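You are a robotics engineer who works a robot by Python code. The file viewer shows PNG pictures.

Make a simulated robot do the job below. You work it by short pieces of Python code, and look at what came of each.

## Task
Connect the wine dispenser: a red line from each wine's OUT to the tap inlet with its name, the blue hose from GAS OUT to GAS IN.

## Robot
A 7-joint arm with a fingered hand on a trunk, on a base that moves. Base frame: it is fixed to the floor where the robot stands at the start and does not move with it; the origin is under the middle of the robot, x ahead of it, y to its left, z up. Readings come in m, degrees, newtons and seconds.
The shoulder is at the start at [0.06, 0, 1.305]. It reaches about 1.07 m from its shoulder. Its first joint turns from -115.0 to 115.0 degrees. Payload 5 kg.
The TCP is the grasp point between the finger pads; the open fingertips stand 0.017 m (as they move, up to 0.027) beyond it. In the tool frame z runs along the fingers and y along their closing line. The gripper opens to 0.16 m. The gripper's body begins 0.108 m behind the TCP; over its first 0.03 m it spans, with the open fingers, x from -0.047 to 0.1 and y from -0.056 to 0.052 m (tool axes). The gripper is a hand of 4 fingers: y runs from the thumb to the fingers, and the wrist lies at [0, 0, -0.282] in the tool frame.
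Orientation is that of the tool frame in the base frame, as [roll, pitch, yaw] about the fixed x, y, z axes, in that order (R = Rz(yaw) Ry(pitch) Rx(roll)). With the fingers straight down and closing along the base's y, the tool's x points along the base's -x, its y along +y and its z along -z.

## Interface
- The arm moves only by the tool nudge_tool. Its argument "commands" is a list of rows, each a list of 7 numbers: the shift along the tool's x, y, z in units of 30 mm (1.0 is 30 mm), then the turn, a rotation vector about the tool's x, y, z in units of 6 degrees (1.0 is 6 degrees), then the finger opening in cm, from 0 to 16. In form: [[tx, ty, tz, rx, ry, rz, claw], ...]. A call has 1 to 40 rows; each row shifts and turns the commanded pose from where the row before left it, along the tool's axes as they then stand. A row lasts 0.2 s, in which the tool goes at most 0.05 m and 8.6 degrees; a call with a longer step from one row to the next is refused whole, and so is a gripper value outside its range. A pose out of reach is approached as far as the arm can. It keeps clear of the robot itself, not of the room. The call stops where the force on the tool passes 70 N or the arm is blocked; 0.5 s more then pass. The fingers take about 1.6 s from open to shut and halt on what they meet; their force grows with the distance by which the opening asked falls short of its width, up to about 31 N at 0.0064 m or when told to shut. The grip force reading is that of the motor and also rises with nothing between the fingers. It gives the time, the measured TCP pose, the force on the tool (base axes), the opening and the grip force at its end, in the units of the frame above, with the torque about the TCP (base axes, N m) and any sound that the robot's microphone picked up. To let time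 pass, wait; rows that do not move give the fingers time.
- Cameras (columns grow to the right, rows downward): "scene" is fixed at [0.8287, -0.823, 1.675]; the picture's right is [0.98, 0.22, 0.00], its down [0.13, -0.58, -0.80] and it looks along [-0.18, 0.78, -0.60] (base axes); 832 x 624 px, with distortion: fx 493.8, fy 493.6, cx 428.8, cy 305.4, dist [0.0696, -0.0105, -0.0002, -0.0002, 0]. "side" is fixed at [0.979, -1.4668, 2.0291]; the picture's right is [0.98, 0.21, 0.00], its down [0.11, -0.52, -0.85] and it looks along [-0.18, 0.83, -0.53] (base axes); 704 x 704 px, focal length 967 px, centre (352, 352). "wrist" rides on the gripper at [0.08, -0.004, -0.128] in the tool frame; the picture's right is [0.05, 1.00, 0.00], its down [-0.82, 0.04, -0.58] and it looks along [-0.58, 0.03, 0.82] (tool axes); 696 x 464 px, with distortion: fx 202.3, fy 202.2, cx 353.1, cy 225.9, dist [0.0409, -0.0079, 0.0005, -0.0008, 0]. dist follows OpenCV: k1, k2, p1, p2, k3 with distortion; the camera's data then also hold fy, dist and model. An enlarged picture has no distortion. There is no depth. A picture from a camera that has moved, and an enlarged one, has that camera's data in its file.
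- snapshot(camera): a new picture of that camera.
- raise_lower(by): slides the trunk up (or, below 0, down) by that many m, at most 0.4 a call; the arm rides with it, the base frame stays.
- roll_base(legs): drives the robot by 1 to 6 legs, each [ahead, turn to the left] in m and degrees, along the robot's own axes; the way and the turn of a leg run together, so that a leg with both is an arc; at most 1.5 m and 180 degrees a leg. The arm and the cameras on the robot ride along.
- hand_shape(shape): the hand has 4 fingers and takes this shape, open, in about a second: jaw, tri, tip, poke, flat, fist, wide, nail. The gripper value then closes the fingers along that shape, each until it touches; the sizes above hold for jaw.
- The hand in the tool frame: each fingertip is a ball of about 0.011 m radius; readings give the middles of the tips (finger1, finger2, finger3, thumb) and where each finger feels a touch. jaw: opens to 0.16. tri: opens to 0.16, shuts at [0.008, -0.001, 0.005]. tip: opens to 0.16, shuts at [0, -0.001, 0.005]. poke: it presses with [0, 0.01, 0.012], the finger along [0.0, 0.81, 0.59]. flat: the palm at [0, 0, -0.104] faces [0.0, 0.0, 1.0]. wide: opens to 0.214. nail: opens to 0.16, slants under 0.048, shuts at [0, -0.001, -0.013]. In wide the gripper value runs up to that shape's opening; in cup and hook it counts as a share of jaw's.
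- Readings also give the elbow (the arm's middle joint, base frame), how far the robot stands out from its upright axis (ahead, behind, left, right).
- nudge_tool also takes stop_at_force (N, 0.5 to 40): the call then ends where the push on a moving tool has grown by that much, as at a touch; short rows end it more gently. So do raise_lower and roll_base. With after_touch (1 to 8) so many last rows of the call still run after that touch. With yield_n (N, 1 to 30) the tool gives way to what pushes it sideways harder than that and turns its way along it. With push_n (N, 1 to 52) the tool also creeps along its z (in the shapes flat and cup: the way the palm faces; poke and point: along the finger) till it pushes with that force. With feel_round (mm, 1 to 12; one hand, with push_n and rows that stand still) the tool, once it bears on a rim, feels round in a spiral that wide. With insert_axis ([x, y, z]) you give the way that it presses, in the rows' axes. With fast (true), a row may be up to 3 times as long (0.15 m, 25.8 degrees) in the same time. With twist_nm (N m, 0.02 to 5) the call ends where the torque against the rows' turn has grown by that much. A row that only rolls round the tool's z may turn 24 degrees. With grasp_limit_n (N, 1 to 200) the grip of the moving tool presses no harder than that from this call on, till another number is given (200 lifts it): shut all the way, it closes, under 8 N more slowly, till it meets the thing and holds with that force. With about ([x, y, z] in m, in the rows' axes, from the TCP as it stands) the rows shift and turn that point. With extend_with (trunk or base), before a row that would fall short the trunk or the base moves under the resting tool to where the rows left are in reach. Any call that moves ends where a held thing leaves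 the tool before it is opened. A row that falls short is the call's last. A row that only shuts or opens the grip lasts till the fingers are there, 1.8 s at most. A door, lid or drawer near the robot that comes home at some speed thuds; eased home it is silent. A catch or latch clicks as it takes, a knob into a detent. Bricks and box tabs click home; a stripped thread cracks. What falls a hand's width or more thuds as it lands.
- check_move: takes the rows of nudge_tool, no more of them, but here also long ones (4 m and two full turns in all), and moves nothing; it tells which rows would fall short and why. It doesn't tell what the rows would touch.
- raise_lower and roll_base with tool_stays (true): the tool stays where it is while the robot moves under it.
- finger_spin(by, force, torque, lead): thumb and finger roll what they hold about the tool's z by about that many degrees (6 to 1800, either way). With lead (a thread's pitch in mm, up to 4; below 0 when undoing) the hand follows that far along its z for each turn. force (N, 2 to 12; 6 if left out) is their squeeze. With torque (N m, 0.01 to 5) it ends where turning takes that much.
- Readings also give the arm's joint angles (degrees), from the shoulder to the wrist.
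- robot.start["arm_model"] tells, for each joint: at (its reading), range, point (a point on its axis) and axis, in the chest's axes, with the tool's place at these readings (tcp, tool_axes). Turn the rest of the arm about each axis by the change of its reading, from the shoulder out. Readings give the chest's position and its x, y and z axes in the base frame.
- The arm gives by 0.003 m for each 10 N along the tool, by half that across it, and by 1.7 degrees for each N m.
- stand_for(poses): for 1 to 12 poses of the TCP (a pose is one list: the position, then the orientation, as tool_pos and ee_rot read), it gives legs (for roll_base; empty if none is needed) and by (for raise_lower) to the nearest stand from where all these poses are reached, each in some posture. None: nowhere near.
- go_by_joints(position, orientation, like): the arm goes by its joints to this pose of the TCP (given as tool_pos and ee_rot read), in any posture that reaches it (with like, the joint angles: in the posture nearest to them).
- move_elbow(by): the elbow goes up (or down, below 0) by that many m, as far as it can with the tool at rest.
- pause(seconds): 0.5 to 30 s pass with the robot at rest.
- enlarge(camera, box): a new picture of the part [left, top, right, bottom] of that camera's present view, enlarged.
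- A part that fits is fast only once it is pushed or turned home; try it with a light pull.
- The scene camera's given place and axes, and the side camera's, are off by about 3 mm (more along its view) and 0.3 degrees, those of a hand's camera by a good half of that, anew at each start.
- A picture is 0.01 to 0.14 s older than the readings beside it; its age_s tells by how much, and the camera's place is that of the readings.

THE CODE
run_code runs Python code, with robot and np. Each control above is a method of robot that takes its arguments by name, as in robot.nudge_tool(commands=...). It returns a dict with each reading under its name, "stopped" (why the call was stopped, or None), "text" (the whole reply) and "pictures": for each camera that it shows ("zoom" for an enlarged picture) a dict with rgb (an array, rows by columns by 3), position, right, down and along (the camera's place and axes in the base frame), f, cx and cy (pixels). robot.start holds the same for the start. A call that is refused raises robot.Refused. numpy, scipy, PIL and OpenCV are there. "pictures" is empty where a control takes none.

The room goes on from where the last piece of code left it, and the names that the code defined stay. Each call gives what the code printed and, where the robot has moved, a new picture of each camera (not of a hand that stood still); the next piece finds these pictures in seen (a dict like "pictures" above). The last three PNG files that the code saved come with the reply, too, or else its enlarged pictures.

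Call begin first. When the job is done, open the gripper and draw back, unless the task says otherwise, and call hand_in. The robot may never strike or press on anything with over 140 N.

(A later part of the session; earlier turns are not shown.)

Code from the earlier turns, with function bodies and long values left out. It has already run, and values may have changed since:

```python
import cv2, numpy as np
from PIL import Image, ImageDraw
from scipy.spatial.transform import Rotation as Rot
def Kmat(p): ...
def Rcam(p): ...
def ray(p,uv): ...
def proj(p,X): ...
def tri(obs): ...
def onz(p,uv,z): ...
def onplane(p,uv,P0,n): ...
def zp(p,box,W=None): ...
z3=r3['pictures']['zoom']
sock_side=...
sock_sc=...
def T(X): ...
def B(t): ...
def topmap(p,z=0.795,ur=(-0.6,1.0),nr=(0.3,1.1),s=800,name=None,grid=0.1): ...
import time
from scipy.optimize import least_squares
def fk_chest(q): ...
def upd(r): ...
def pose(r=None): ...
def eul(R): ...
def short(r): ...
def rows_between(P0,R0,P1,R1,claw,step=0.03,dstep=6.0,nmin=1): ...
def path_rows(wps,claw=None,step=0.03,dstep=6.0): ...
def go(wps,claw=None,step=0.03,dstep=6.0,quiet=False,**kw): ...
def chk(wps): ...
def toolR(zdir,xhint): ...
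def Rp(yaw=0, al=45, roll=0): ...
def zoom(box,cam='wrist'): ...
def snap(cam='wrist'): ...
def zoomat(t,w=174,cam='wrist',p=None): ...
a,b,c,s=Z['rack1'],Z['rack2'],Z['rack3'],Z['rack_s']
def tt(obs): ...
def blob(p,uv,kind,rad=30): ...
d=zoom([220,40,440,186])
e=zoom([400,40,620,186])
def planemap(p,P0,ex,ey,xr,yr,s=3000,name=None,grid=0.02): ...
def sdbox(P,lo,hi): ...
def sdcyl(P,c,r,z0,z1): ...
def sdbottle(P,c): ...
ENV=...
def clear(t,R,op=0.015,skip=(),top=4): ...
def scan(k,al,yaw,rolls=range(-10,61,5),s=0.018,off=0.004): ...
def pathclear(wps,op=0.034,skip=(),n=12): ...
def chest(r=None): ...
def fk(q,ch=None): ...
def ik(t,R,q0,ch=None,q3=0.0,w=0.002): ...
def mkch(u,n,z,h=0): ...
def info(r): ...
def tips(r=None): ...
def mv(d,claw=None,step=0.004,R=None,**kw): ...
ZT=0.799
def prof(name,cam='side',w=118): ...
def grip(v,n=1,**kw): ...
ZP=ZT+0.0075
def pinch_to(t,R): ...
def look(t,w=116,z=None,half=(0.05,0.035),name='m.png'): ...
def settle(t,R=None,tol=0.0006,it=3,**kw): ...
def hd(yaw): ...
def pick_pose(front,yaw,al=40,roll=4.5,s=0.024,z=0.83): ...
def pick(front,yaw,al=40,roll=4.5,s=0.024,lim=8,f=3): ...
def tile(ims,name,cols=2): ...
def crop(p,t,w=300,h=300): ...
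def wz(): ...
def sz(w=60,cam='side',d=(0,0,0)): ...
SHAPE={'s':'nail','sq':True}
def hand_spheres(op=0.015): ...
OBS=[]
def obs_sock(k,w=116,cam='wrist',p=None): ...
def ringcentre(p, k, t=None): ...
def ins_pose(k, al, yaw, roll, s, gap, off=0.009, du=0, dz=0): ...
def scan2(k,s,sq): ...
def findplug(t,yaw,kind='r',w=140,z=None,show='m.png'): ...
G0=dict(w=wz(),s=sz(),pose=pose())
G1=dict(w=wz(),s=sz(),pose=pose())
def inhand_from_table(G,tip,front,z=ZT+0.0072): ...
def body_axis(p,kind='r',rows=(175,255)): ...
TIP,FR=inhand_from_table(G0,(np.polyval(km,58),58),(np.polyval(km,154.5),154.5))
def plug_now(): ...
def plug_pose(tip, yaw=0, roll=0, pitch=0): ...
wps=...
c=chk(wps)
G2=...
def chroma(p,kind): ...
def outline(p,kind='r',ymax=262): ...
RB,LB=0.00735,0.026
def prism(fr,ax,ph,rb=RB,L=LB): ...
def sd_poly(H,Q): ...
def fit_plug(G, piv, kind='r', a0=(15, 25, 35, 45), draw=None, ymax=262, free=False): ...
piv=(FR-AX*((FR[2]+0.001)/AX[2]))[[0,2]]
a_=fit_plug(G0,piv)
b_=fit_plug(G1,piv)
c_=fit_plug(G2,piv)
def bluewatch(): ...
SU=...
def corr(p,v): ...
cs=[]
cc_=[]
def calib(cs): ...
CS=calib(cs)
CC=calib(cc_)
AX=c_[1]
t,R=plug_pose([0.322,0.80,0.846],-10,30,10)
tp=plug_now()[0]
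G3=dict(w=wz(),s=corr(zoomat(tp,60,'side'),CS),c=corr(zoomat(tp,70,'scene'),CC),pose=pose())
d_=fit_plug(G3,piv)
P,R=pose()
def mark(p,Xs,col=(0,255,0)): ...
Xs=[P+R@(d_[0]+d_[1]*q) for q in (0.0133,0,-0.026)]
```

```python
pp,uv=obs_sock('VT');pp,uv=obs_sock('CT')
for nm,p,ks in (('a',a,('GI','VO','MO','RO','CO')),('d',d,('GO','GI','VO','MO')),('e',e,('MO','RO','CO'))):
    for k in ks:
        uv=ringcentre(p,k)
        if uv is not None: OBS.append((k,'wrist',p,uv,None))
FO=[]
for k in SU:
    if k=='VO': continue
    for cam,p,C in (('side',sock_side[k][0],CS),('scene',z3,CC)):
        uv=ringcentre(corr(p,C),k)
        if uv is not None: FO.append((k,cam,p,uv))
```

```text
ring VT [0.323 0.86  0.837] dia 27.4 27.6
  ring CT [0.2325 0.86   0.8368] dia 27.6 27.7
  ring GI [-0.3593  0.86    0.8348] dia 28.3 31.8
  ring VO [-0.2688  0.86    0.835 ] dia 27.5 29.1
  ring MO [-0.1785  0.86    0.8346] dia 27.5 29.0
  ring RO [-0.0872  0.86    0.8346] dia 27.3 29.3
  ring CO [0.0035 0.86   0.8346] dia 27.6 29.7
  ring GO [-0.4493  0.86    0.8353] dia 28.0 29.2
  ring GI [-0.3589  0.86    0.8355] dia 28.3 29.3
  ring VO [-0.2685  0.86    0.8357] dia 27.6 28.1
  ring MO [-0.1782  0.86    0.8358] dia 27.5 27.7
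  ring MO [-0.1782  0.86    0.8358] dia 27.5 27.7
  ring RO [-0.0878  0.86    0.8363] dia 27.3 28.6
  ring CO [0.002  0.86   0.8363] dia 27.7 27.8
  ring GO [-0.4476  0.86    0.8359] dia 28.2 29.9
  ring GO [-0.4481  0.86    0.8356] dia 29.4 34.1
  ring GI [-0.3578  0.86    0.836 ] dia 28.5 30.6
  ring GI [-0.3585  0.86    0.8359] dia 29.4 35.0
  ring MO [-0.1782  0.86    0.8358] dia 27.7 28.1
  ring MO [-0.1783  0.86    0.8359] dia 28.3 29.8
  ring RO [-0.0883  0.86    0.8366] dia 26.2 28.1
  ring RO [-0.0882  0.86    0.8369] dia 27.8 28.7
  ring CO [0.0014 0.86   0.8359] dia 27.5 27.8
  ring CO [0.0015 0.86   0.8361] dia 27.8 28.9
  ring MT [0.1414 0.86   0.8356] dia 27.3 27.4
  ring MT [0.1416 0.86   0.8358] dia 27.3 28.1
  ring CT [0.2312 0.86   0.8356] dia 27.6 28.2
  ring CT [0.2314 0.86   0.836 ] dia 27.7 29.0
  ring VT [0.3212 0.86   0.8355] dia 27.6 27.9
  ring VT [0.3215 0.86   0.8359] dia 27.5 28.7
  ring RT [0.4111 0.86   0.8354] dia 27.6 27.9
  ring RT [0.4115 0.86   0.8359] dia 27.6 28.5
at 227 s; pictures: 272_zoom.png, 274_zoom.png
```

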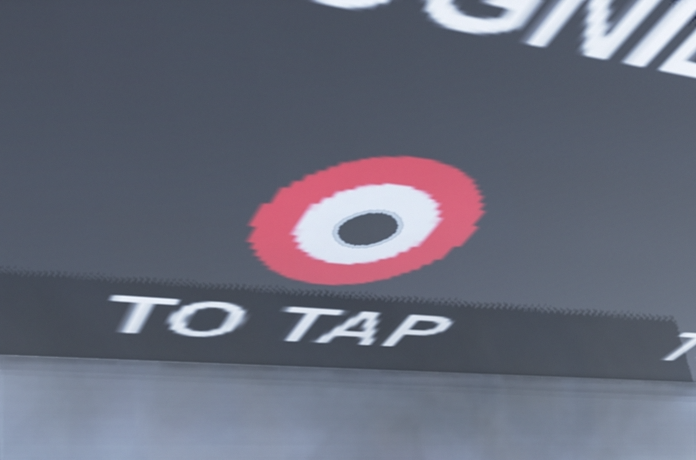

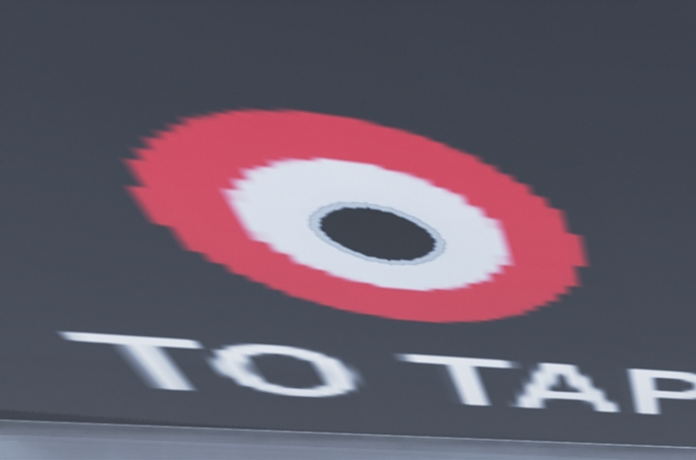

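```python
IDX={'GO':(0,0),'GI':(0,1),'VO':(0,2),'MO':(0,3),'RO':(0,4),'CO':(0,5),'MT':(1,0),'CT':(1,1),'VT':(1,2),'RT':(1,3)}
def corrw(p,v):
    # mount error of the wrist camera, in its own axes
    Rc=Rcam(p);return corr(p,np.r_[Rc.T@v[:3],Rc.T@v[3:]])
def sockpos(k,g):
    u=g[IDX[k][0]]+g[2]*IDX[k][1];return np.array([u,g[3]+g[4]*u,g[5]])
P,R=G0['pose'];tipG0=onz(G0['w'],(361,62),ZT+0.0072)
def res(v):
    g,w,s,c=v[:6],v[6:12],v[12:18],v[18:24];out=[]
    for k,cam,p,uv,_ in OBS:
        X=B(sockpos(k,g));q=corrw(p,w);dist=np.linalg.norm(X-q['position'])
        out+=list((proj(q,X)-uv)/p['f']*dist/(0.0002+dist*0.001))
    for k,cam,p,uv in FO:
        X=B(sockpos(k,g));q=corr(p,s if cam=='side' else c)
        out+=list((proj(q,X)-uv)/p['f']*np.linalg.norm(X-q['position'])/0.0004)
    X=onz(corrw(G0['w'],w),(361,62),ZT+0.0072);q=corr(G0['s'],s)
    out+=list((proj(q,X)-np.array([488,516]))/q['f']*np.linalg.norm(X-q['position'])/0.0006)
    return np.r_[out,w[:3]/0.0015,w[3:]/0.003,s[:3]/0.004,s[3:]/0.005,c[:3]/0.004,c[3:]/0.005]
v0=np.r_[-0.449,0.14,0.09,0.86,0,0.836,np.zeros(6),CS,CC]
sol=least_squares(res,v0,loss='soft_l1',x_scale=0.001)
v=sol.x;print(v[:6],'\nwrist',v[6:12],'\n',v[12:18],v[18:]);print(np.sqrt(np.diag(np.linalg.inv(sol.jac.T@sol.jac)))[:12]*1000)
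print(sol.fun[:2*len(OBS)].round(1));print(sol.fun[2*len(OBS):-18].round(1))
GS,CW,CS,CC=v[:6],v[6:12],v[12:18],v[18:24]
for k in IDX: print(k,sockpos(k,GS))
```

```text
[-0.4488  0.1416  0.0901  0.8583 -0.0008  0.8372] 
wrist [ 0.0004  0.0013 -0.0004  0.0008 -0.0017  0.    ] 
 [-0.0004  0.0012 -0.     -0.0002 -0.0001 -0.0023] [ 0.0021 -0.0034 -0.0016  0.0013  0.0033 -0.    ]
[0.7684 0.6123 0.0829 1.041  0.5358 0.5807 0.7001 0.8445 0.5921 1.4366 1.1087 1.0626]
[ 1.3 -0.3  0.6 -0.5  0.4 -0.6 -0.6  0.8  1.8 -1.   2.  -1.5  0.6 -0.5 -2.5  3.6 -0.8  4.4 -0.1 -0.  -0.3  0.1  0.1 -0.1 -1.1 -0.2 -1.3 -0.2  0.3 -0.2  0.1
 -0.1 -0.1  0.1 -0.1  0.2 -0.1  0.1 -0.6  0.6  0.3  0.7]
[-0.  -0.4 -0.2 -1.   0.   0.   0.2 -0.  -0.  -0.2  0.  -0.  -0.1  1.6 -0.2  1.9  0.1  0.4  0.1  0.4 -0.1 -0.3  0.  -0.3  0.1 -0.   0.1  0.2  0.1 -0.1  0.
 -0.2  0.2 -0.1  0.  -0.2 -0.3 -0.1]
GO [-0.4488  0.8586  0.8372]
GI [-0.3587  0.8586  0.8372]
VO [-0.2687  0.8585  0.8372]
MO [-0.1786  0.8584  0.8372]
RO [-0.0886  0.8583  0.8372]
CO [0.0015 0.8583 0.8372]
MT [0.1416 0.8582 0.8372]
CT [0.2317 0.8581 0.8372]
VT [0.3217 0.858  0.8372]
RT [0.4118 0.8579 0.8372]
at 227 s; pictures: none, as the robot has not moved
```

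```python
SOCK={k:sockpos(k,GS) for k in IDX};SU={k:SOCK[k][0] for k in IDX}
LB=0.0263;LP=0.0133
def ext_outline(p,Xc,kind='r'):
    c=cv2.GaussianBlur(chroma(p,kind),(0,0),0.8)
    m=(c>(0.28 if kind=='b' else 0.15)).astype(np.uint8)
    sc_=p['f']/np.linalg.norm(Xc-p['position'])/1000
    cs_=cv2.findContours(m,cv2.RETR_EXTERNAL,cv2.CHAIN_APPROX_NONE)[0]
    if not cs_: return np.zeros((0,2)),sc_
    Q=np.vstack([x[:,0] for x in cs_ if len(x)>20] or [np.zeros((0,2))]).astype(float)
    Q=Q[np.linalg.norm(Q-proj(p,Xc),axis=1)<19*sc_]
    return Q,sc_
def fit3(G,piv=(-0.002,-0.001),kind='r',a0=(8,16,32,42),tipuv=None,ymax=262,views=('s','c'),name='t.png',sdz=0.002):
    p=corrw(G['w'],CW);P,R=G['pose'];Q=outline(p,kind,ymax)[::2]
    def model(v):
        al,yw,y0,d,ph,dz=v
        ax=np.array([np.cos(al)*np.cos(yw),np.sin(yw),np.sin(al)*np.cos(yw)])
        return np.array([piv[0],y0,piv[1]])+dz*np.array([-0.42,0,0.907])+ax*d,ax,ph
    Xc=P+R@np.array([0.011,-0.001,0.003])
    E=[(G[k],)+ext_outline(G[k],Xc,kind) for k in views if k in G]
    def hull(q,pts):
        uv=proj(q,pts@R.T+P);return uv[cv2.convexHull(uv.astype(np.float32),returnPoints=False)[:,0]]
    def f(v):
        fr,ax,ph=model(v);a,b=prism(fr,ax,ph,RB,LB);pts=np.vstack([a,b])
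        out=[(sd_poly(hull(p,pts),Q)+0.5)/0.8]
        for q,Qe,s_ in E:
            if len(Qe): out.append((sd_poly(hull(q,pts),Qe[::3])+0.5)/(0.45*s_))
        if tipuv is not None: out.append(np.tile((proj(p,P+R@(fr+ax*LP))-tipuv)/1.5,15))
        out.append(np.full(4,v[5]/sdz/2))
        return np.concatenate(out)
    sols=[]
    for a_ in a0:
        for ph in (0.05,0.3):
            s=least_squares(f,[np.radians(a_),0.02,-0.001,0.023,ph,0],x_scale=[.1,.1,.001,.001,.1,.001],loss='cauchy',max_nfev=50);sols.append(s)
    sols.sort(key=lambda s:s.cost);best=sols[0]
    fr,ax,ph=model(best.x)
    print('alpha %.1f yaw %.1f y0 %.2f d %.2f ph %.0f dz %.2f cost %.1f'%(np.degrees(best.x[0]),np.degrees(best.x[1]),best.x[2]*1e3,best.x[3]*1e3,np.degrees(ph)%30,best.x[5]*1e3,best.cost),'others',[(round(np.degrees(s.x[0])),round(s.cost)) for s in sols[1:]])
    ims=[]
    for q,k,c0,w in [(p,2,np.array([350,235]),115)]+[(e_[0],3,proj(e_[0],P+R@fr),105) for e_ in E]:
        I=Image.fromarray(q['rgb']).resize((q['rgb'].shape[1]*k,q['rgb'].shape[0]*k),Image.BICUBIC);D=ImageDraw.Draw(I)
        pr=lambda X:(proj(q,X@R.T+P)+0.5)*k-0.5
        a,b=prism(fr,ax,ph,RB,LB);pa,pb_=prism(fr+ax*LP,ax,ph,0.0017,LP)
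        for ring in (a,b,pa):
            uv=pr(ring);D.line([tuple(x) for x in uv]+[tuple(uv[0])],fill=(255,255,0))
        h=215 if q is p else 143
        ims.append(I.crop((int((c0[0]-w)*k),int((c0[1]-h)*k),int((c0[0]+w)*k),int((c0[1]+h)*k))))
    if name: tile(ims,name,3)
    return fr,ax
def grab(side=True):
    P,R=pose();tp=T(P+R@np.array([0.02,0,0.008]))
    G=dict(w=wz(),pose=(P,R))
    if side: G['s']=corr(zoomat(tp,60,'side'),CS);G['c']=corr(zoomat(tp,70,'scene'),CC)
    return G
G3=grab()
t0=time.time();fr,ax=fit3(G3);print(time.time()-t0)
fit3(G3,views=(),name=None)
G0c=dict(G0);G0c['s']=corr(G0['s'],CS);o=fit3(G0c,name='t0.png');P,R=G0['pose'];print(T(P+R@o[0]),T(R@o[1]))
bluewatch();
```

```text
alpha 24.4 yaw 1.5 y0 -2.03 d 22.27 ph 17 dz 0.75 cost 399.3 others [(24, 399), (25, 401), (20, 402), (25, 402), (20, 403), (19, 413), (16, 415)]
5.154597043991089
alpha 24.5 yaw 0.6 y0 -1.54 d 22.27 ph 12 dz 1.98 cost 111.4 others [(25, 113), (25, 114), (26, 116), (27, 119), (27, 120), (26, 121), (25, 127)]
alpha 38.9 yaw 1.6 y0 -1.14 d 22.54 ph 29 dz 1.41 cost 147.8 others [(39, 148), (39, 148), (39, 148), (39, 148), (39, 148), (39, 148), (38, 209)]
[0.7913 0.6298 0.8065] [0.9947 0.1013 0.0169]
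blue free plug [-0.2275  0.4266  0.8065]
at 227 s; pictures: t.png, t0.png
```

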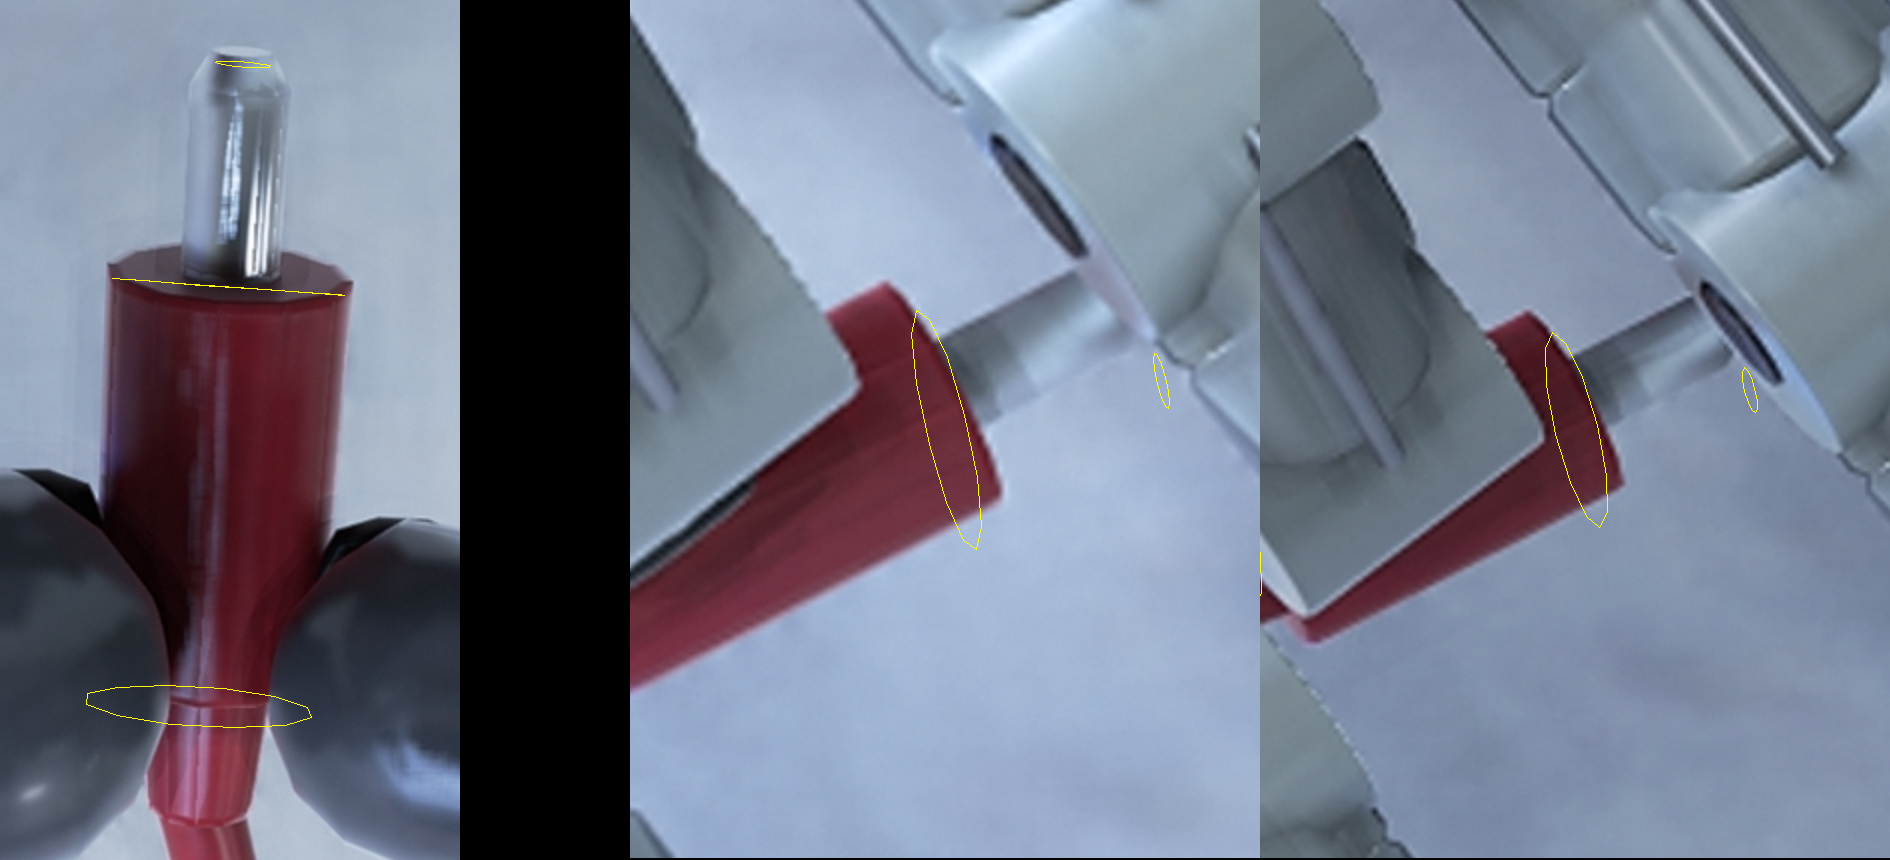

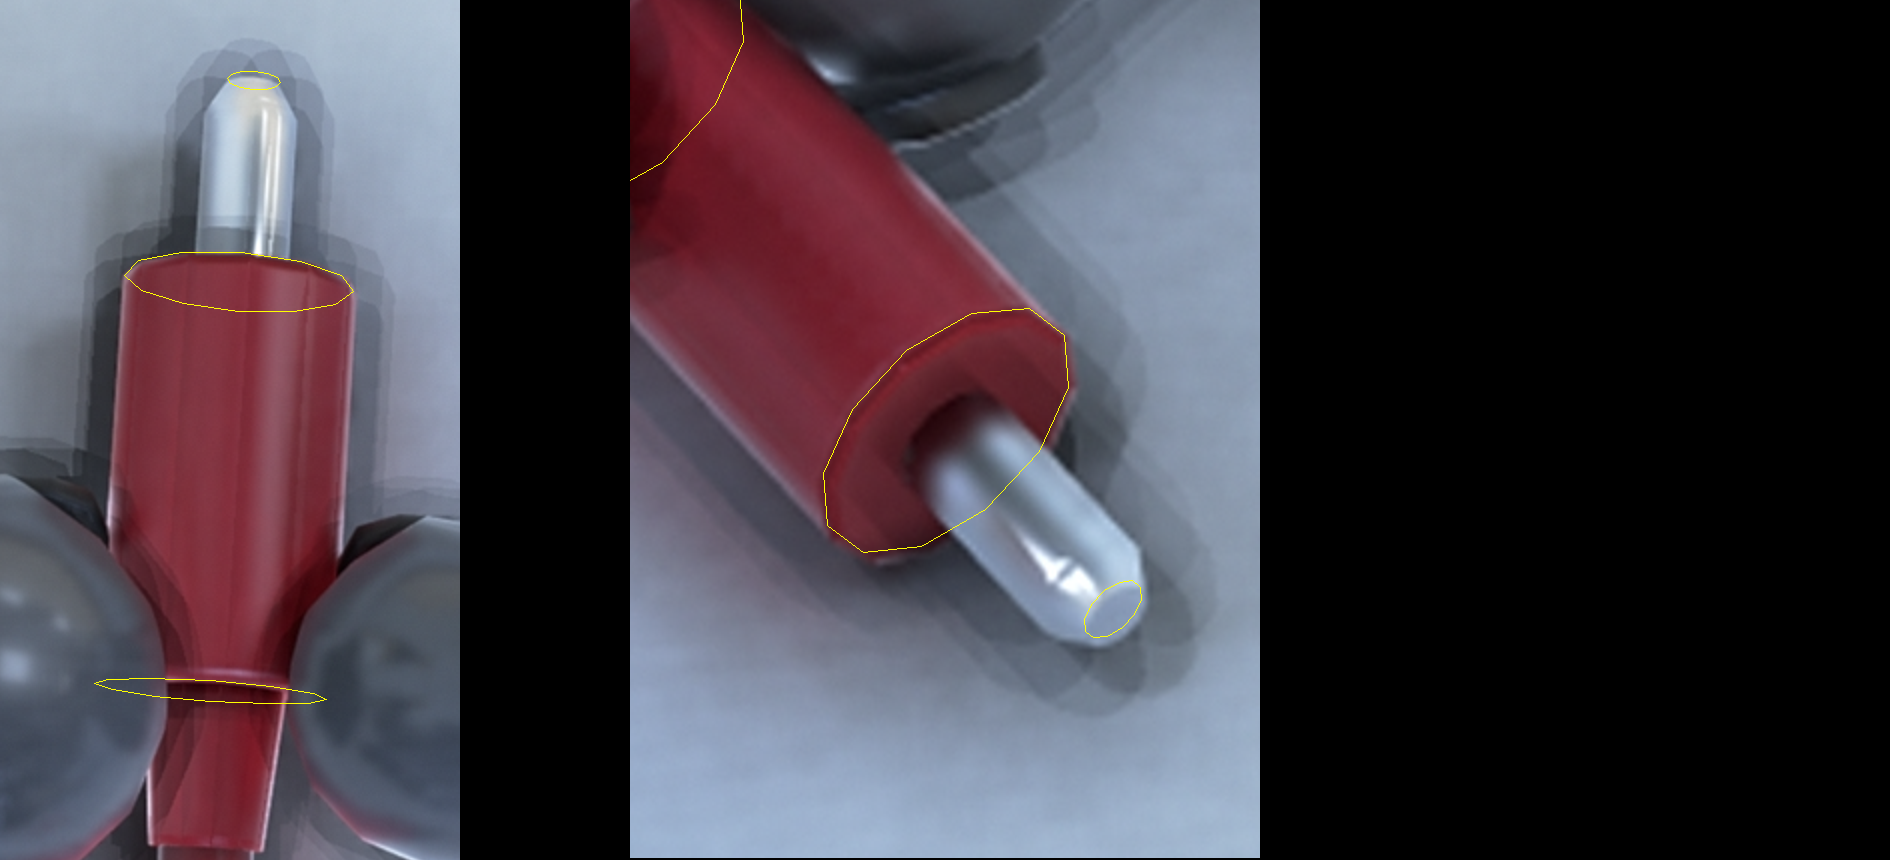

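```python
def seg_dist(H,Q):
    A=H;E=np.roll(H,-1,0)-A;W=Q[:,None]-A[None]
    t=np.clip((W*E[None]).sum(2)/((E*E).sum(1)[None]+1e-12),0,1)
    return np.linalg.norm(W-t[...,None]*E[None],axis=2).min(1)
def toolcam(q,P,R):
    M=Rcam(q)@R;o=Rcam(q)@(P-q['position'])
    def pr(X):
        Y=X@M.T+o;return Y[...,:2]/Y[...,2:]*q['f']+[q['cx'],q['cy']]
    return pr
def fit3(G,piv=(-0.002,-0.001),kind='r',arange=(0,56),tipuv=None,ymax=262,views=('s','c'),name='t.png',sdz=0.002):
    p=corrw(G['w'],CW);P,R=G['pose'];Q=outline(p,kind,ymax)[::2];pw=toolcam(p,P,R)
    def model(v):
        al,yw,y0,d,ph,dz=v
        ax=np.array([np.cos(al)*np.cos(yw),np.sin(yw),np.sin(al)*np.cos(yw)])
        return np.array([piv[0],y0,piv[1]])+dz*np.array([-0.42,0,0.907])+ax*d,ax,ph
    Xc=P+R@np.array([0.011,-0.001,0.003])
    E=[(G[k],)+ext_outline(G[k],Xc,kind)+(toolcam(G[k],P,R),) for k in views if k in G]
    def hull(uv): return uv[cv2.convexHull(uv.astype(np.float32),returnPoints=False)[:,0]]
    def f(v,ext=True):
        fr,ax,ph=model(v);a,b=prism(fr,ax,ph,RB,LB);pts=np.vstack([a,b]);uv=pw(pts)
        d1=sd_poly(hull(uv),Q)+0.5
        if (fr-np.array([0.08,-0.004,-0.128]))@ax<0:
            d2=seg_dist(uv[:12],Q);d1=np.where((d1<0)&(d2<-d1),d2,d1)
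        out=[d1/0.8]
        if ext:
            for q,Qe,s_,pr in E:
                if len(Qe):
                    dd=(sd_poly(hull(pr(pts)),Qe[::3])+0.5)/(0.45*s_);out.append(np.where(dd>0,dd*1.5,dd))
        if tipuv is not None: out.append(np.tile((pw(fr+ax*LP)-tipuv)/1.5,15))
        out.append(np.full(4,v[5]/sdz/2))
        return np.concatenate(out)
    cost=lambda r_:0.5*np.log1p(r_**2).sum()
    starts=[]
    for al in np.radians(np.arange(arange[0],arange[1],5.)):
        g=lambda w:f([al,w[0],w[1],w[2],0.15,0],False)
        s=least_squares(g,[0.02,-0.001,0.023],x_scale=[.1,.001,.001],loss='soft_l1',max_nfev=15)
        for dz in (-0.002,0,0.002):
            v=[al,s.x[0],s.x[1],s.x[2],0.15,dz];starts.append((cost(f(v)),v))
    starts.sort(key=lambda x:x[0]);sols=[]
    for c0,v in starts[:4]:
        for ph in (0.05,0.3):
            v=list(v);v[4]=ph
            sols.append(least_squares(f,v,x_scale=[.1,.1,.001,.001,.1,.001],loss='cauchy',max_nfev=30))
    sols.sort(key=lambda s:s.cost);best=sols[0]
    fr,ax,ph=model(best.x)
    print('alpha %.1f yaw %.1f y0 %.2f d %.2f dz %.2f cost %.1f'%(np.degrees(best.x[0]),np.degrees(best.x[1]),best.x[2]*1e3,best.x[3]*1e3,best.x[5]*1e3,best.cost),'others',[(round(np.degrees(s.x[0])),round(s.cost)) for s in sols[1:]])
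    ims=[]
    for q,k,c0,w,h in [(p,2,np.array([350,150]),100,125)]+[(e_[0],2,proj(e_[0],P+R@fr),125,125) for e_ in E]:
        I=Image.fromarray(q['rgb']).resize((q['rgb'].shape[1]*k,q['rgb'].shape[0]*k),Image.BICUBIC);D=ImageDraw.Draw(I)
        pr=lambda X:(proj(q,X@R.T+P)+0.5)*k-0.5
        a,b=prism(fr,ax,ph,RB,LB);pa,pb_=prism(fr+ax*LP,ax,ph,0.0017 if kind=='r' else 0.001,LP)
        for ring in (a,b,pa):
            uv=pr(ring);D.line([tuple(x) for x in uv]+[tuple(uv[0])],fill=(255,255,0))
        ims.append(I.crop((int((c0[0]-w)*k),int((c0[1]-h)*k),int((c0[0]+w)*k),int((c0[1]+h)*k))))
    if name: tile(ims,name,3)
    return fr,ax
t0=time.time();fr,ax=fit3(G3);print(time.time()-t0)
fit3(G3,views=(),name=None);fit3(G2,views=(),name=None);fit3(G0,views=(),name=None);
```

```text
alpha 11.6 yaw 0.4 y0 -1.61 d 23.79 dz 3.77 cost 345.8 others [(14, 354), (14, 354), (15, 362), (16, 367), (17, 373), (20, 391), (22, 405)]
4.139261245727539
alpha 22.2 yaw 0.5 y0 -1.65 d 22.07 dz 3.70 cost 89.1 others [(22, 90), (22, 90), (22, 90), (22, 90), (22, 92), (21, 107), (22, 115)]
alpha 20.8 yaw 0.9 y0 -3.30 d 21.21 dz 3.04 cost 24.4 others [(21, 27), (27, 28), (27, 28), (27, 28), (23, 28), (23, 28), (29, 33)]
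alpha 39.7 yaw 1.5 y0 -1.10 d 22.50 dz -0.17 cost 16.0 others [(40, 16), (40, 16), (40, 16), (40, 16), (40, 16), (40, 16), (40, 16)]
at 227 s; pictures: t.png
```

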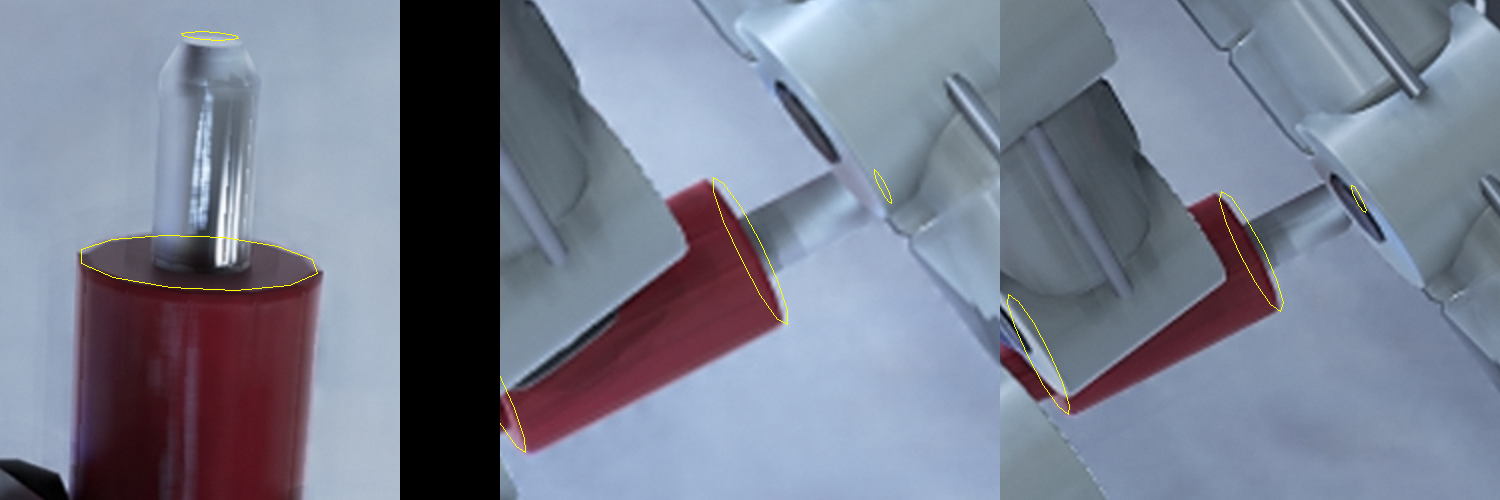

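```python
TIP=fr+ax*LP;AX=ax
t,R=pick_pose([0.322,0.795],0,38,8,0.026,0.845)
r=go([(t,R)],step=0.008,dstep=3)
r=grip(0,2,grasp_limit_n=3)
t,R=pick_pose([0.322,0.795],0,38,8,0.026,0.818)
r=go([(t,R)],step=0.002,stop_at_force=2.5);print(tips())
r=grip(3.6,2)
r=mv([0,0,0.04],step=0.01)
fp=findplug([0.322,0.785],0)
```

```text
t 228.3 stop: stopped in row 4: the held thing left the tool; the commanded pose is now the measured one | T [0.3219 0.7669 0.844 ] z [ 0.4448  0.4673 -0.764 ] x [-0.0529  0.8653  0.4985] | F [ 0.6 -0.3  0. ] open 0.0001 gf 20.1 q [-2.9, 23.8, -28.4, 110.4, -19.8, 12.8, 84.9]
    stopped in row 4: the held thing left the tool; the commanded pose is now the measured one
t 229.2 stop: None | T [0.3212 0.7673 0.8438] z [ 0.4441  0.4668 -0.7648] x [-0.0545  0.8661  0.497 ] | F [ 0.  -0.9  0.4] open 0.0001 gf 4.3 q [-2.9, 23.9, -28.4, 110.3, -19.8, 12.8, 84.9]
    mean force: [-0.24, 0.16, -0.13]
t 233.9 stop: stopped in row 19: the force on the tool changed by as much as was asked; the commanded pose now lies on the row's line, as far along as the tool got | T [0.3244 0.7772 0.8083] z [ 0.1132  0.6167 -0.779 ] x [-0.0897  0.7872  0.6101] | F [ 0.2 -0.2  0.7] open 0.0001 gf 3.0 q [59.2, 30.3, 33.3, 108.2, -3.5, 11.3, 48.4]
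    touch: [-, -, [-0.0366, 0.1095, 0.0026], -] | stopped in row 19: the force on the tool changed by as much as was asked; the commanded pose now lies on the row's line, as far along as the tool got
[[0.4307 0.7985 0.8456]
 [0.3303 0.7698 0.8189]
 [0.4363 0.7507 0.8093]
 [0.3101 0.7695 0.8162]]
t 235.3 stop: None | T [0.3243 0.7775 0.8078] z [ 0.1059  0.6194 -0.7779] x [-0.0894  0.7851  0.6129] | F [-0.3 -0.5 -0.6] open 0.0356 gf 0.2 q [59.6, 30.5, 33.8, 108.1, -3.5, 11.5, 48.2]
    mean force: [-0.14, -0.03, 0.35]
t 236.8 stop: None | T [0.3241 0.7786 0.8478] z [ 0.1105  0.6192 -0.7774] x [-0.0881  0.7852  0.6129] | F [ 0.2 -0.4 -1.2] open 0.0356 gf 0.0 q [61.2, 27.0, 35.5, 106.4, -3.2, 17.3, 46.4]
at 237 s; pictures: scene, wrist, side, m.png
```

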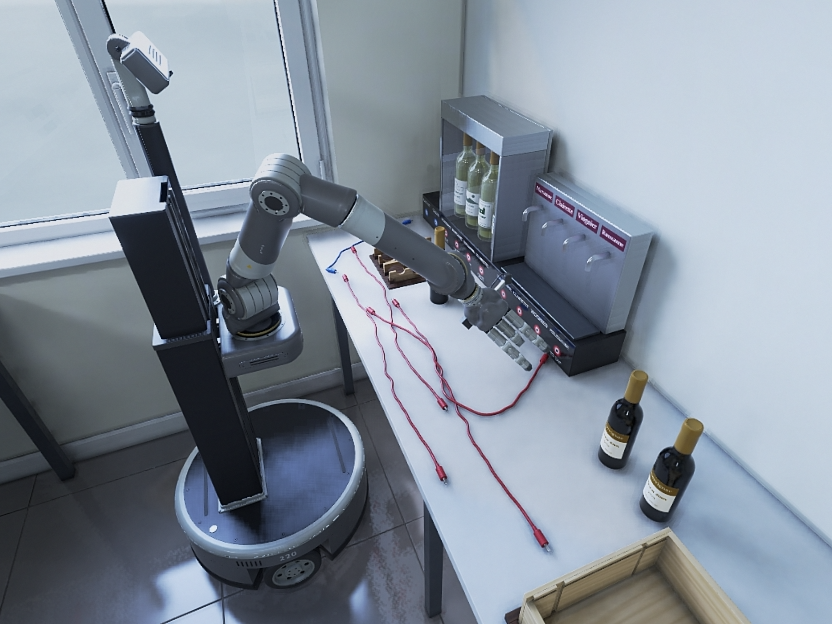

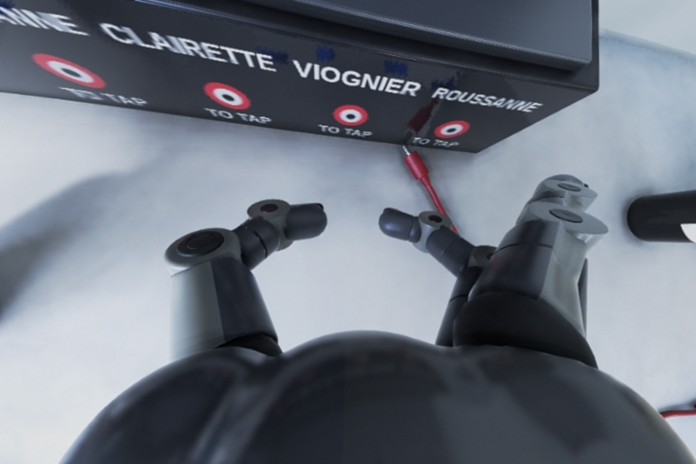

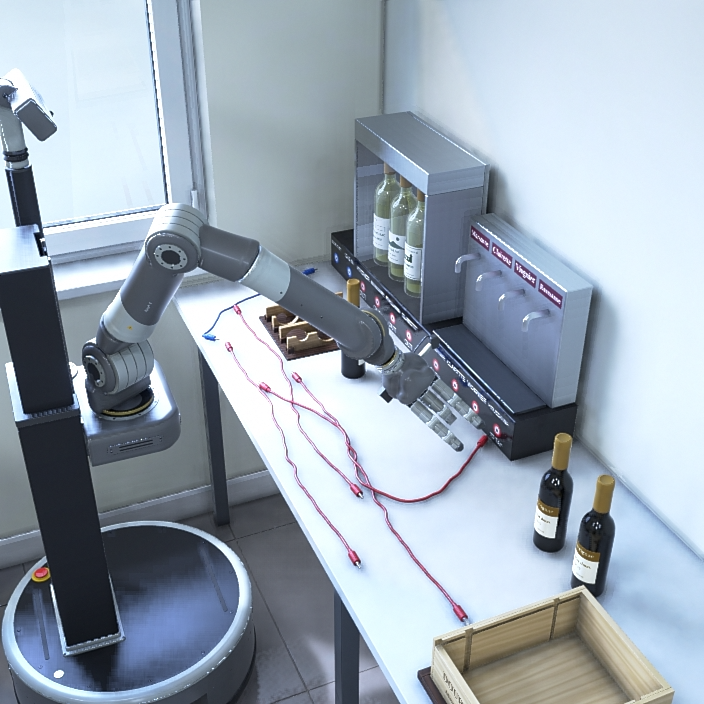

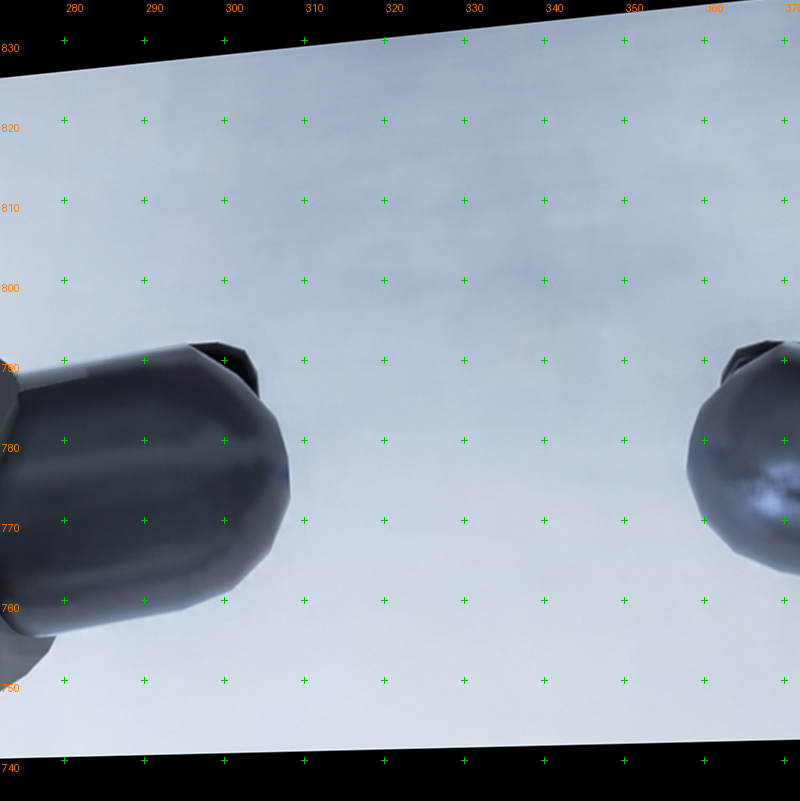

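```python
SHAPE['sq']=False
_zoomat=zoomat
def zoomat(t,w=174,cam='wrist',p=None):
    q=_zoomat(t,w,cam,p);return q
def findplug_c(t,yaw,kind='r',**kw):
    global zoomat
    old=zoomat
    zoomat=lambda t_,w_: corrw(old(t_,w_),CW)
    try: return findplug(t,yaw,kind,**kw)
    finally: zoomat=old
ENV['panel']=lambda P:sdbox(P,[-.487,.858,.79],[.467,1.02,.896])
ENV['cab']=lambda P:sdbox(P,[-.326,.858,.89],[.052,1.02,1.265])
x=T(onz(seen['wrist'],(412,160),ZP));print(x)
wps=[pick_pose([x[0],0.825],8,38,6,0.024,0.86)]
pathclear(wps,0.036)
r=go(wps,step=0.015)
fp=findplug_c([x[0],0.825],8)
```

```text
[0.3911 0.8426 0.8065]
clear [(24.7, 'panel', 'f1')]
t 238.4 stop: None | T [0.3969 0.8099 0.852 ] z [-0.0072  0.6226 -0.7825] x [-0.1721  0.7701  0.6143] | F [-1.5  0.2 -0.7] open 0.0356 gf 0.0 q [66.4, 40.1, 40.2, 87.7, -8.2, 33.9, 29.2]
plug front [0.3875 0.8472] yaw 35.7 len 26.3 width 14.4
at 238 s; pictures: scene, wrist, side, m.png
```

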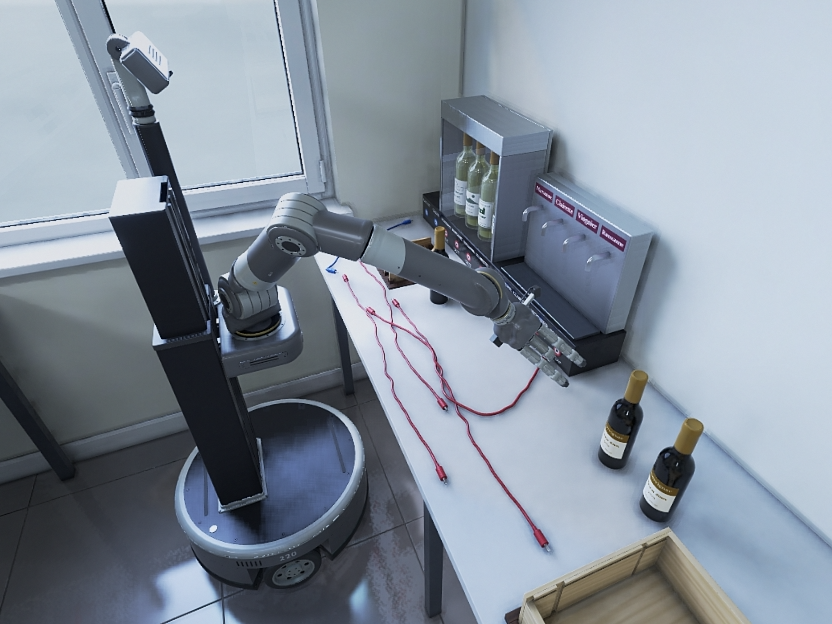

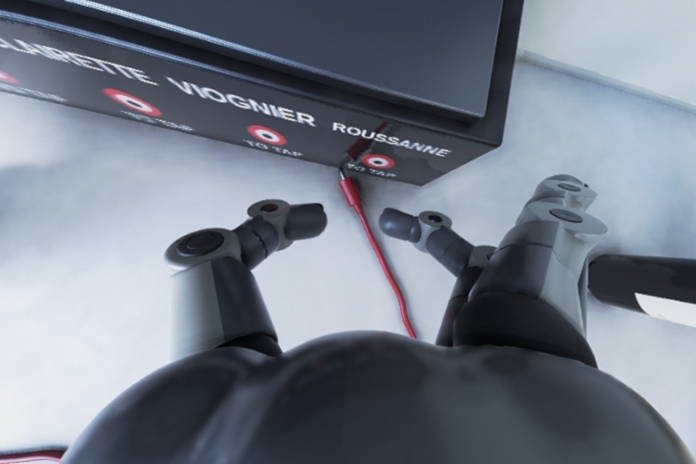

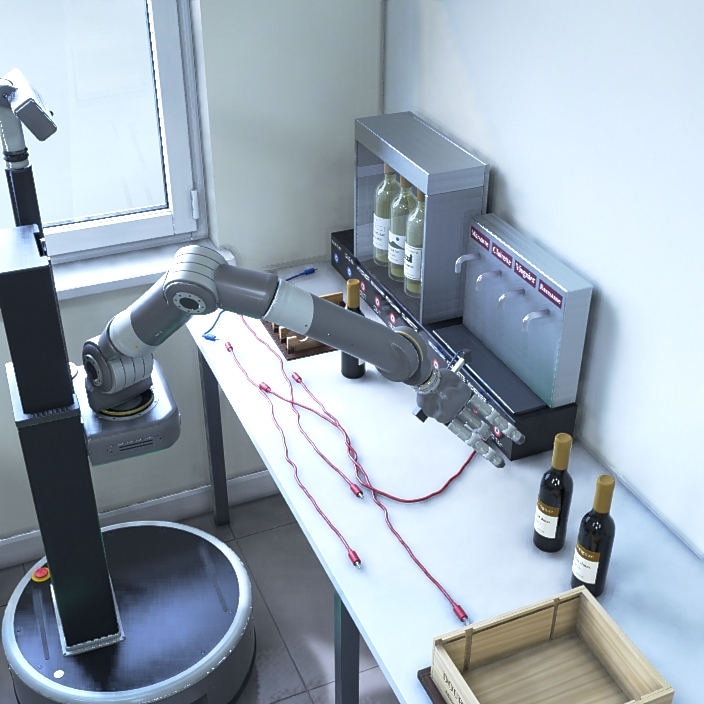

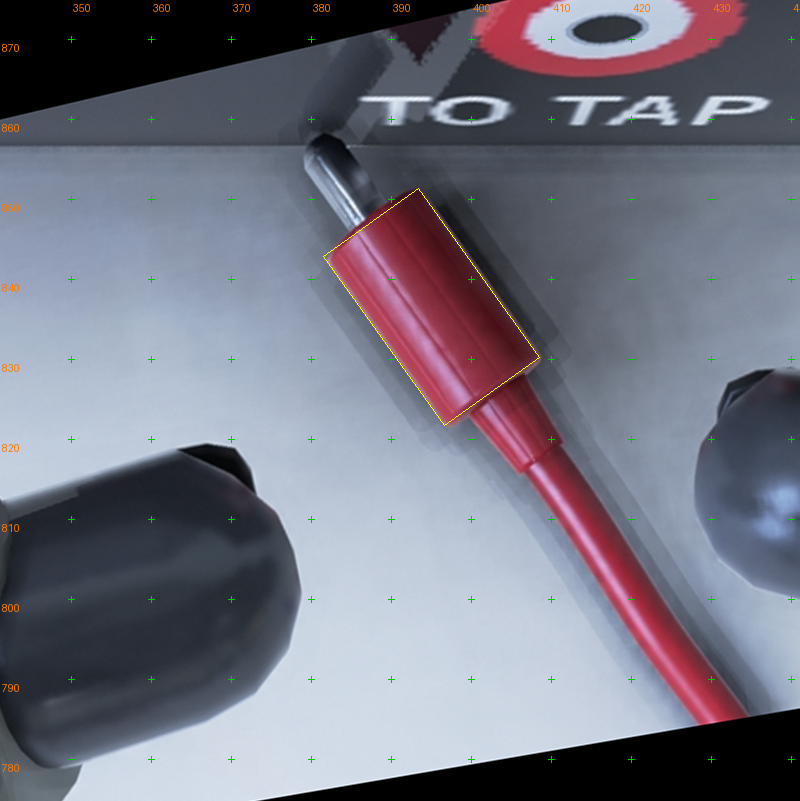

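```python
ENV['panel']=lambda P:sdbox(P,[-.487,.857,.79],[.467,1.02,.896])
ENV['tower']=lambda P:np.minimum(sdbox(P,[.07,.865,.89],[.46,1.02,.91]),sdbox(P,[.07,.885,.98],[.46,1.02,1.15]))
c0=np.r_[fp[0],0]-hd(fp[1])*0.019
for y in (10,15,20,25,30):
    f_=c0+hd(y)*0.019
    for sq in (False,True):
        SHAPE['sq']=sq
        t,R=pick_pose(f_[:2],y,36,6,0.022,0.815);print(y,sq,clear(t,R,0.03 if not sq else 0.007,skip=('table',),top=2))
SHAPE['sq']=False
```

```text
10 False [(2.1, 'panel', 'f1'), (16.8, 'tower', 'f1')]
10 True [(-12.2, 'panel', 'f1'), (16.9, 'tower', 'f1')]
15 False [(-3.8, 'panel', 'f1'), (11.4, 'tower', 'f1')]
15 True [(-14.9, 'panel', 'f1'), (13.1, 'tower', 'f1')]
20 False [(-8.5, 'panel', 'f1'), (6.4, 'tower', 'f1')]
20 True [(-19.1, 'panel', 'f1'), (10.0, 'tower', 'f1')]
25 False [(-14.6, 'panel', 'f1'), (2.3, 'tower', 'f1')]
25 True [(-23.0, 'panel', 'f1'), (6.7, 'tower', 'f1')]
30 False [(-17.1, 'panel', 'f1'), (-1.5, 'tower', 'f1')]
30 True [(-26.4, 'panel', 'f1'), (3.2, 'tower', 'f1')]
at 238 s; pictures: none, as the robot has not moved
```

```python
y=8;c1=np.r_[fp[0],0]-hd(fp[1])*0.023;f_=c1+hd(y)*0.023
r=grip(3.2)
r=pick(f_[:2],y,al=36,roll=6,s=0.023,lim=2)
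wa=wz()
r=mv([0.012,-0.045,0.003],step=0.003)
wb=wz();print(r['fingertips'])
tile([wa,wb],'t.png')
```

```text
t 239.1 stop: None | T [0.3969 0.8099 0.8519] z [-0.0044  0.6228 -0.7823] x [-0.1708  0.7704  0.6143] | F [-0.8 -0.2 -0.8] open 0.0331 gf 0.1 q [66.4, 40.1, 40.2, 87.8, -8.1, 33.7, 29.2]
    mean force: [-0.3, 0.06, 0.24]
t 242.1 stop: None | T [0.4007 0.8361 0.8229] z [ 0.0014  0.588  -0.8089] x [-0.1695  0.7973  0.5793] | F [-0.2 -0.1  0.1] open 0.0318 gf 0.0 q [59.5, 44.1, 34.8, 81.6, -11.1, 35.8, 31.9]
t 245.4 stop: stopped in row 9: the force on the tool changed by as much as was asked; the commanded pose now lies on the row's line, as far along as the tool got | T [0.4033 0.8368 0.8056] z [ 0.0039  0.5926 -0.8055] x [-0.1688  0.7943  0.5835] | F [-0.4  0.9  1. ] open 0.0318 gf 0.1 q [59.6, 45.6, 34.7, 82.3, -10.5, 33.2, 31.7]
    touch: [-, -, -, [-0.0078, -0.03, -0.0021]] | stopped in row 9: the force on the tool changed by as much as was asked; the commanded pose now lies on the row's line, as far along as the tool got
[[0.5207 0.8684 0.8484]
 [0.4292 0.8339 0.8185]
 [0.5312 0.8212 0.8131]
 [0.3748 0.8246 0.8136]]
t 247.3 stop: None | T [0.4033 0.8365 0.8061] z [ 0.0097  0.5924 -0.8056] x [-0.1732  0.7944  0.5821] | F [-0.1 -1.3  1.5] open 0.0125 gf 2.0 q [59.5, 45.4, 34.6, 82.5, -10.5, 32.9, 31.8]
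    mean force: [-0.43, -0.28, 0.84] | touch: [-, [-0.0045, 0.0074, -0.0104], [-0.0361, 0.1183, -0.0017], [0.0084, -0.0112, -0.0019]]
[[0.5134 0.8699 0.8435]
 [0.418  0.8316 0.818 ]
 [0.5262 0.8221 0.8102]
 [0.382  0.8248 0.8151]]
[[0.0292, 0.117, -0.0093], [0.0005, 0.0151, -0.0123], [-0.0303, 0.1195, -0.0106], [-0.0004, -0.0216, -0.0144]]
t 251.0 stop: None | T [0.4149 0.7903 0.8079] z [ 0.0077  0.5935 -0.8048] x [-0.173   0.7934  0.5835] | F [-0.7 -0.3  0.6] open 0.008 gf 1.8 q [66.7, 42.7, 37.8, 88.7, -8.3, 31.7, 27.5]
    touch: [-, [-0.0067, 0.0047, -0.0024], [-0.0361, 0.116, -0.0003], [0.0026, -0.0105, -0.0007]]
[[0.0306, 0.1147, -0.0079], [0.0003, 0.0125, -0.012], [-0.0299, 0.1172, -0.008], [-0.0001, -0.0186, -0.0139]]
at 251 s; pictures: scene, wrist, side, t.png
```

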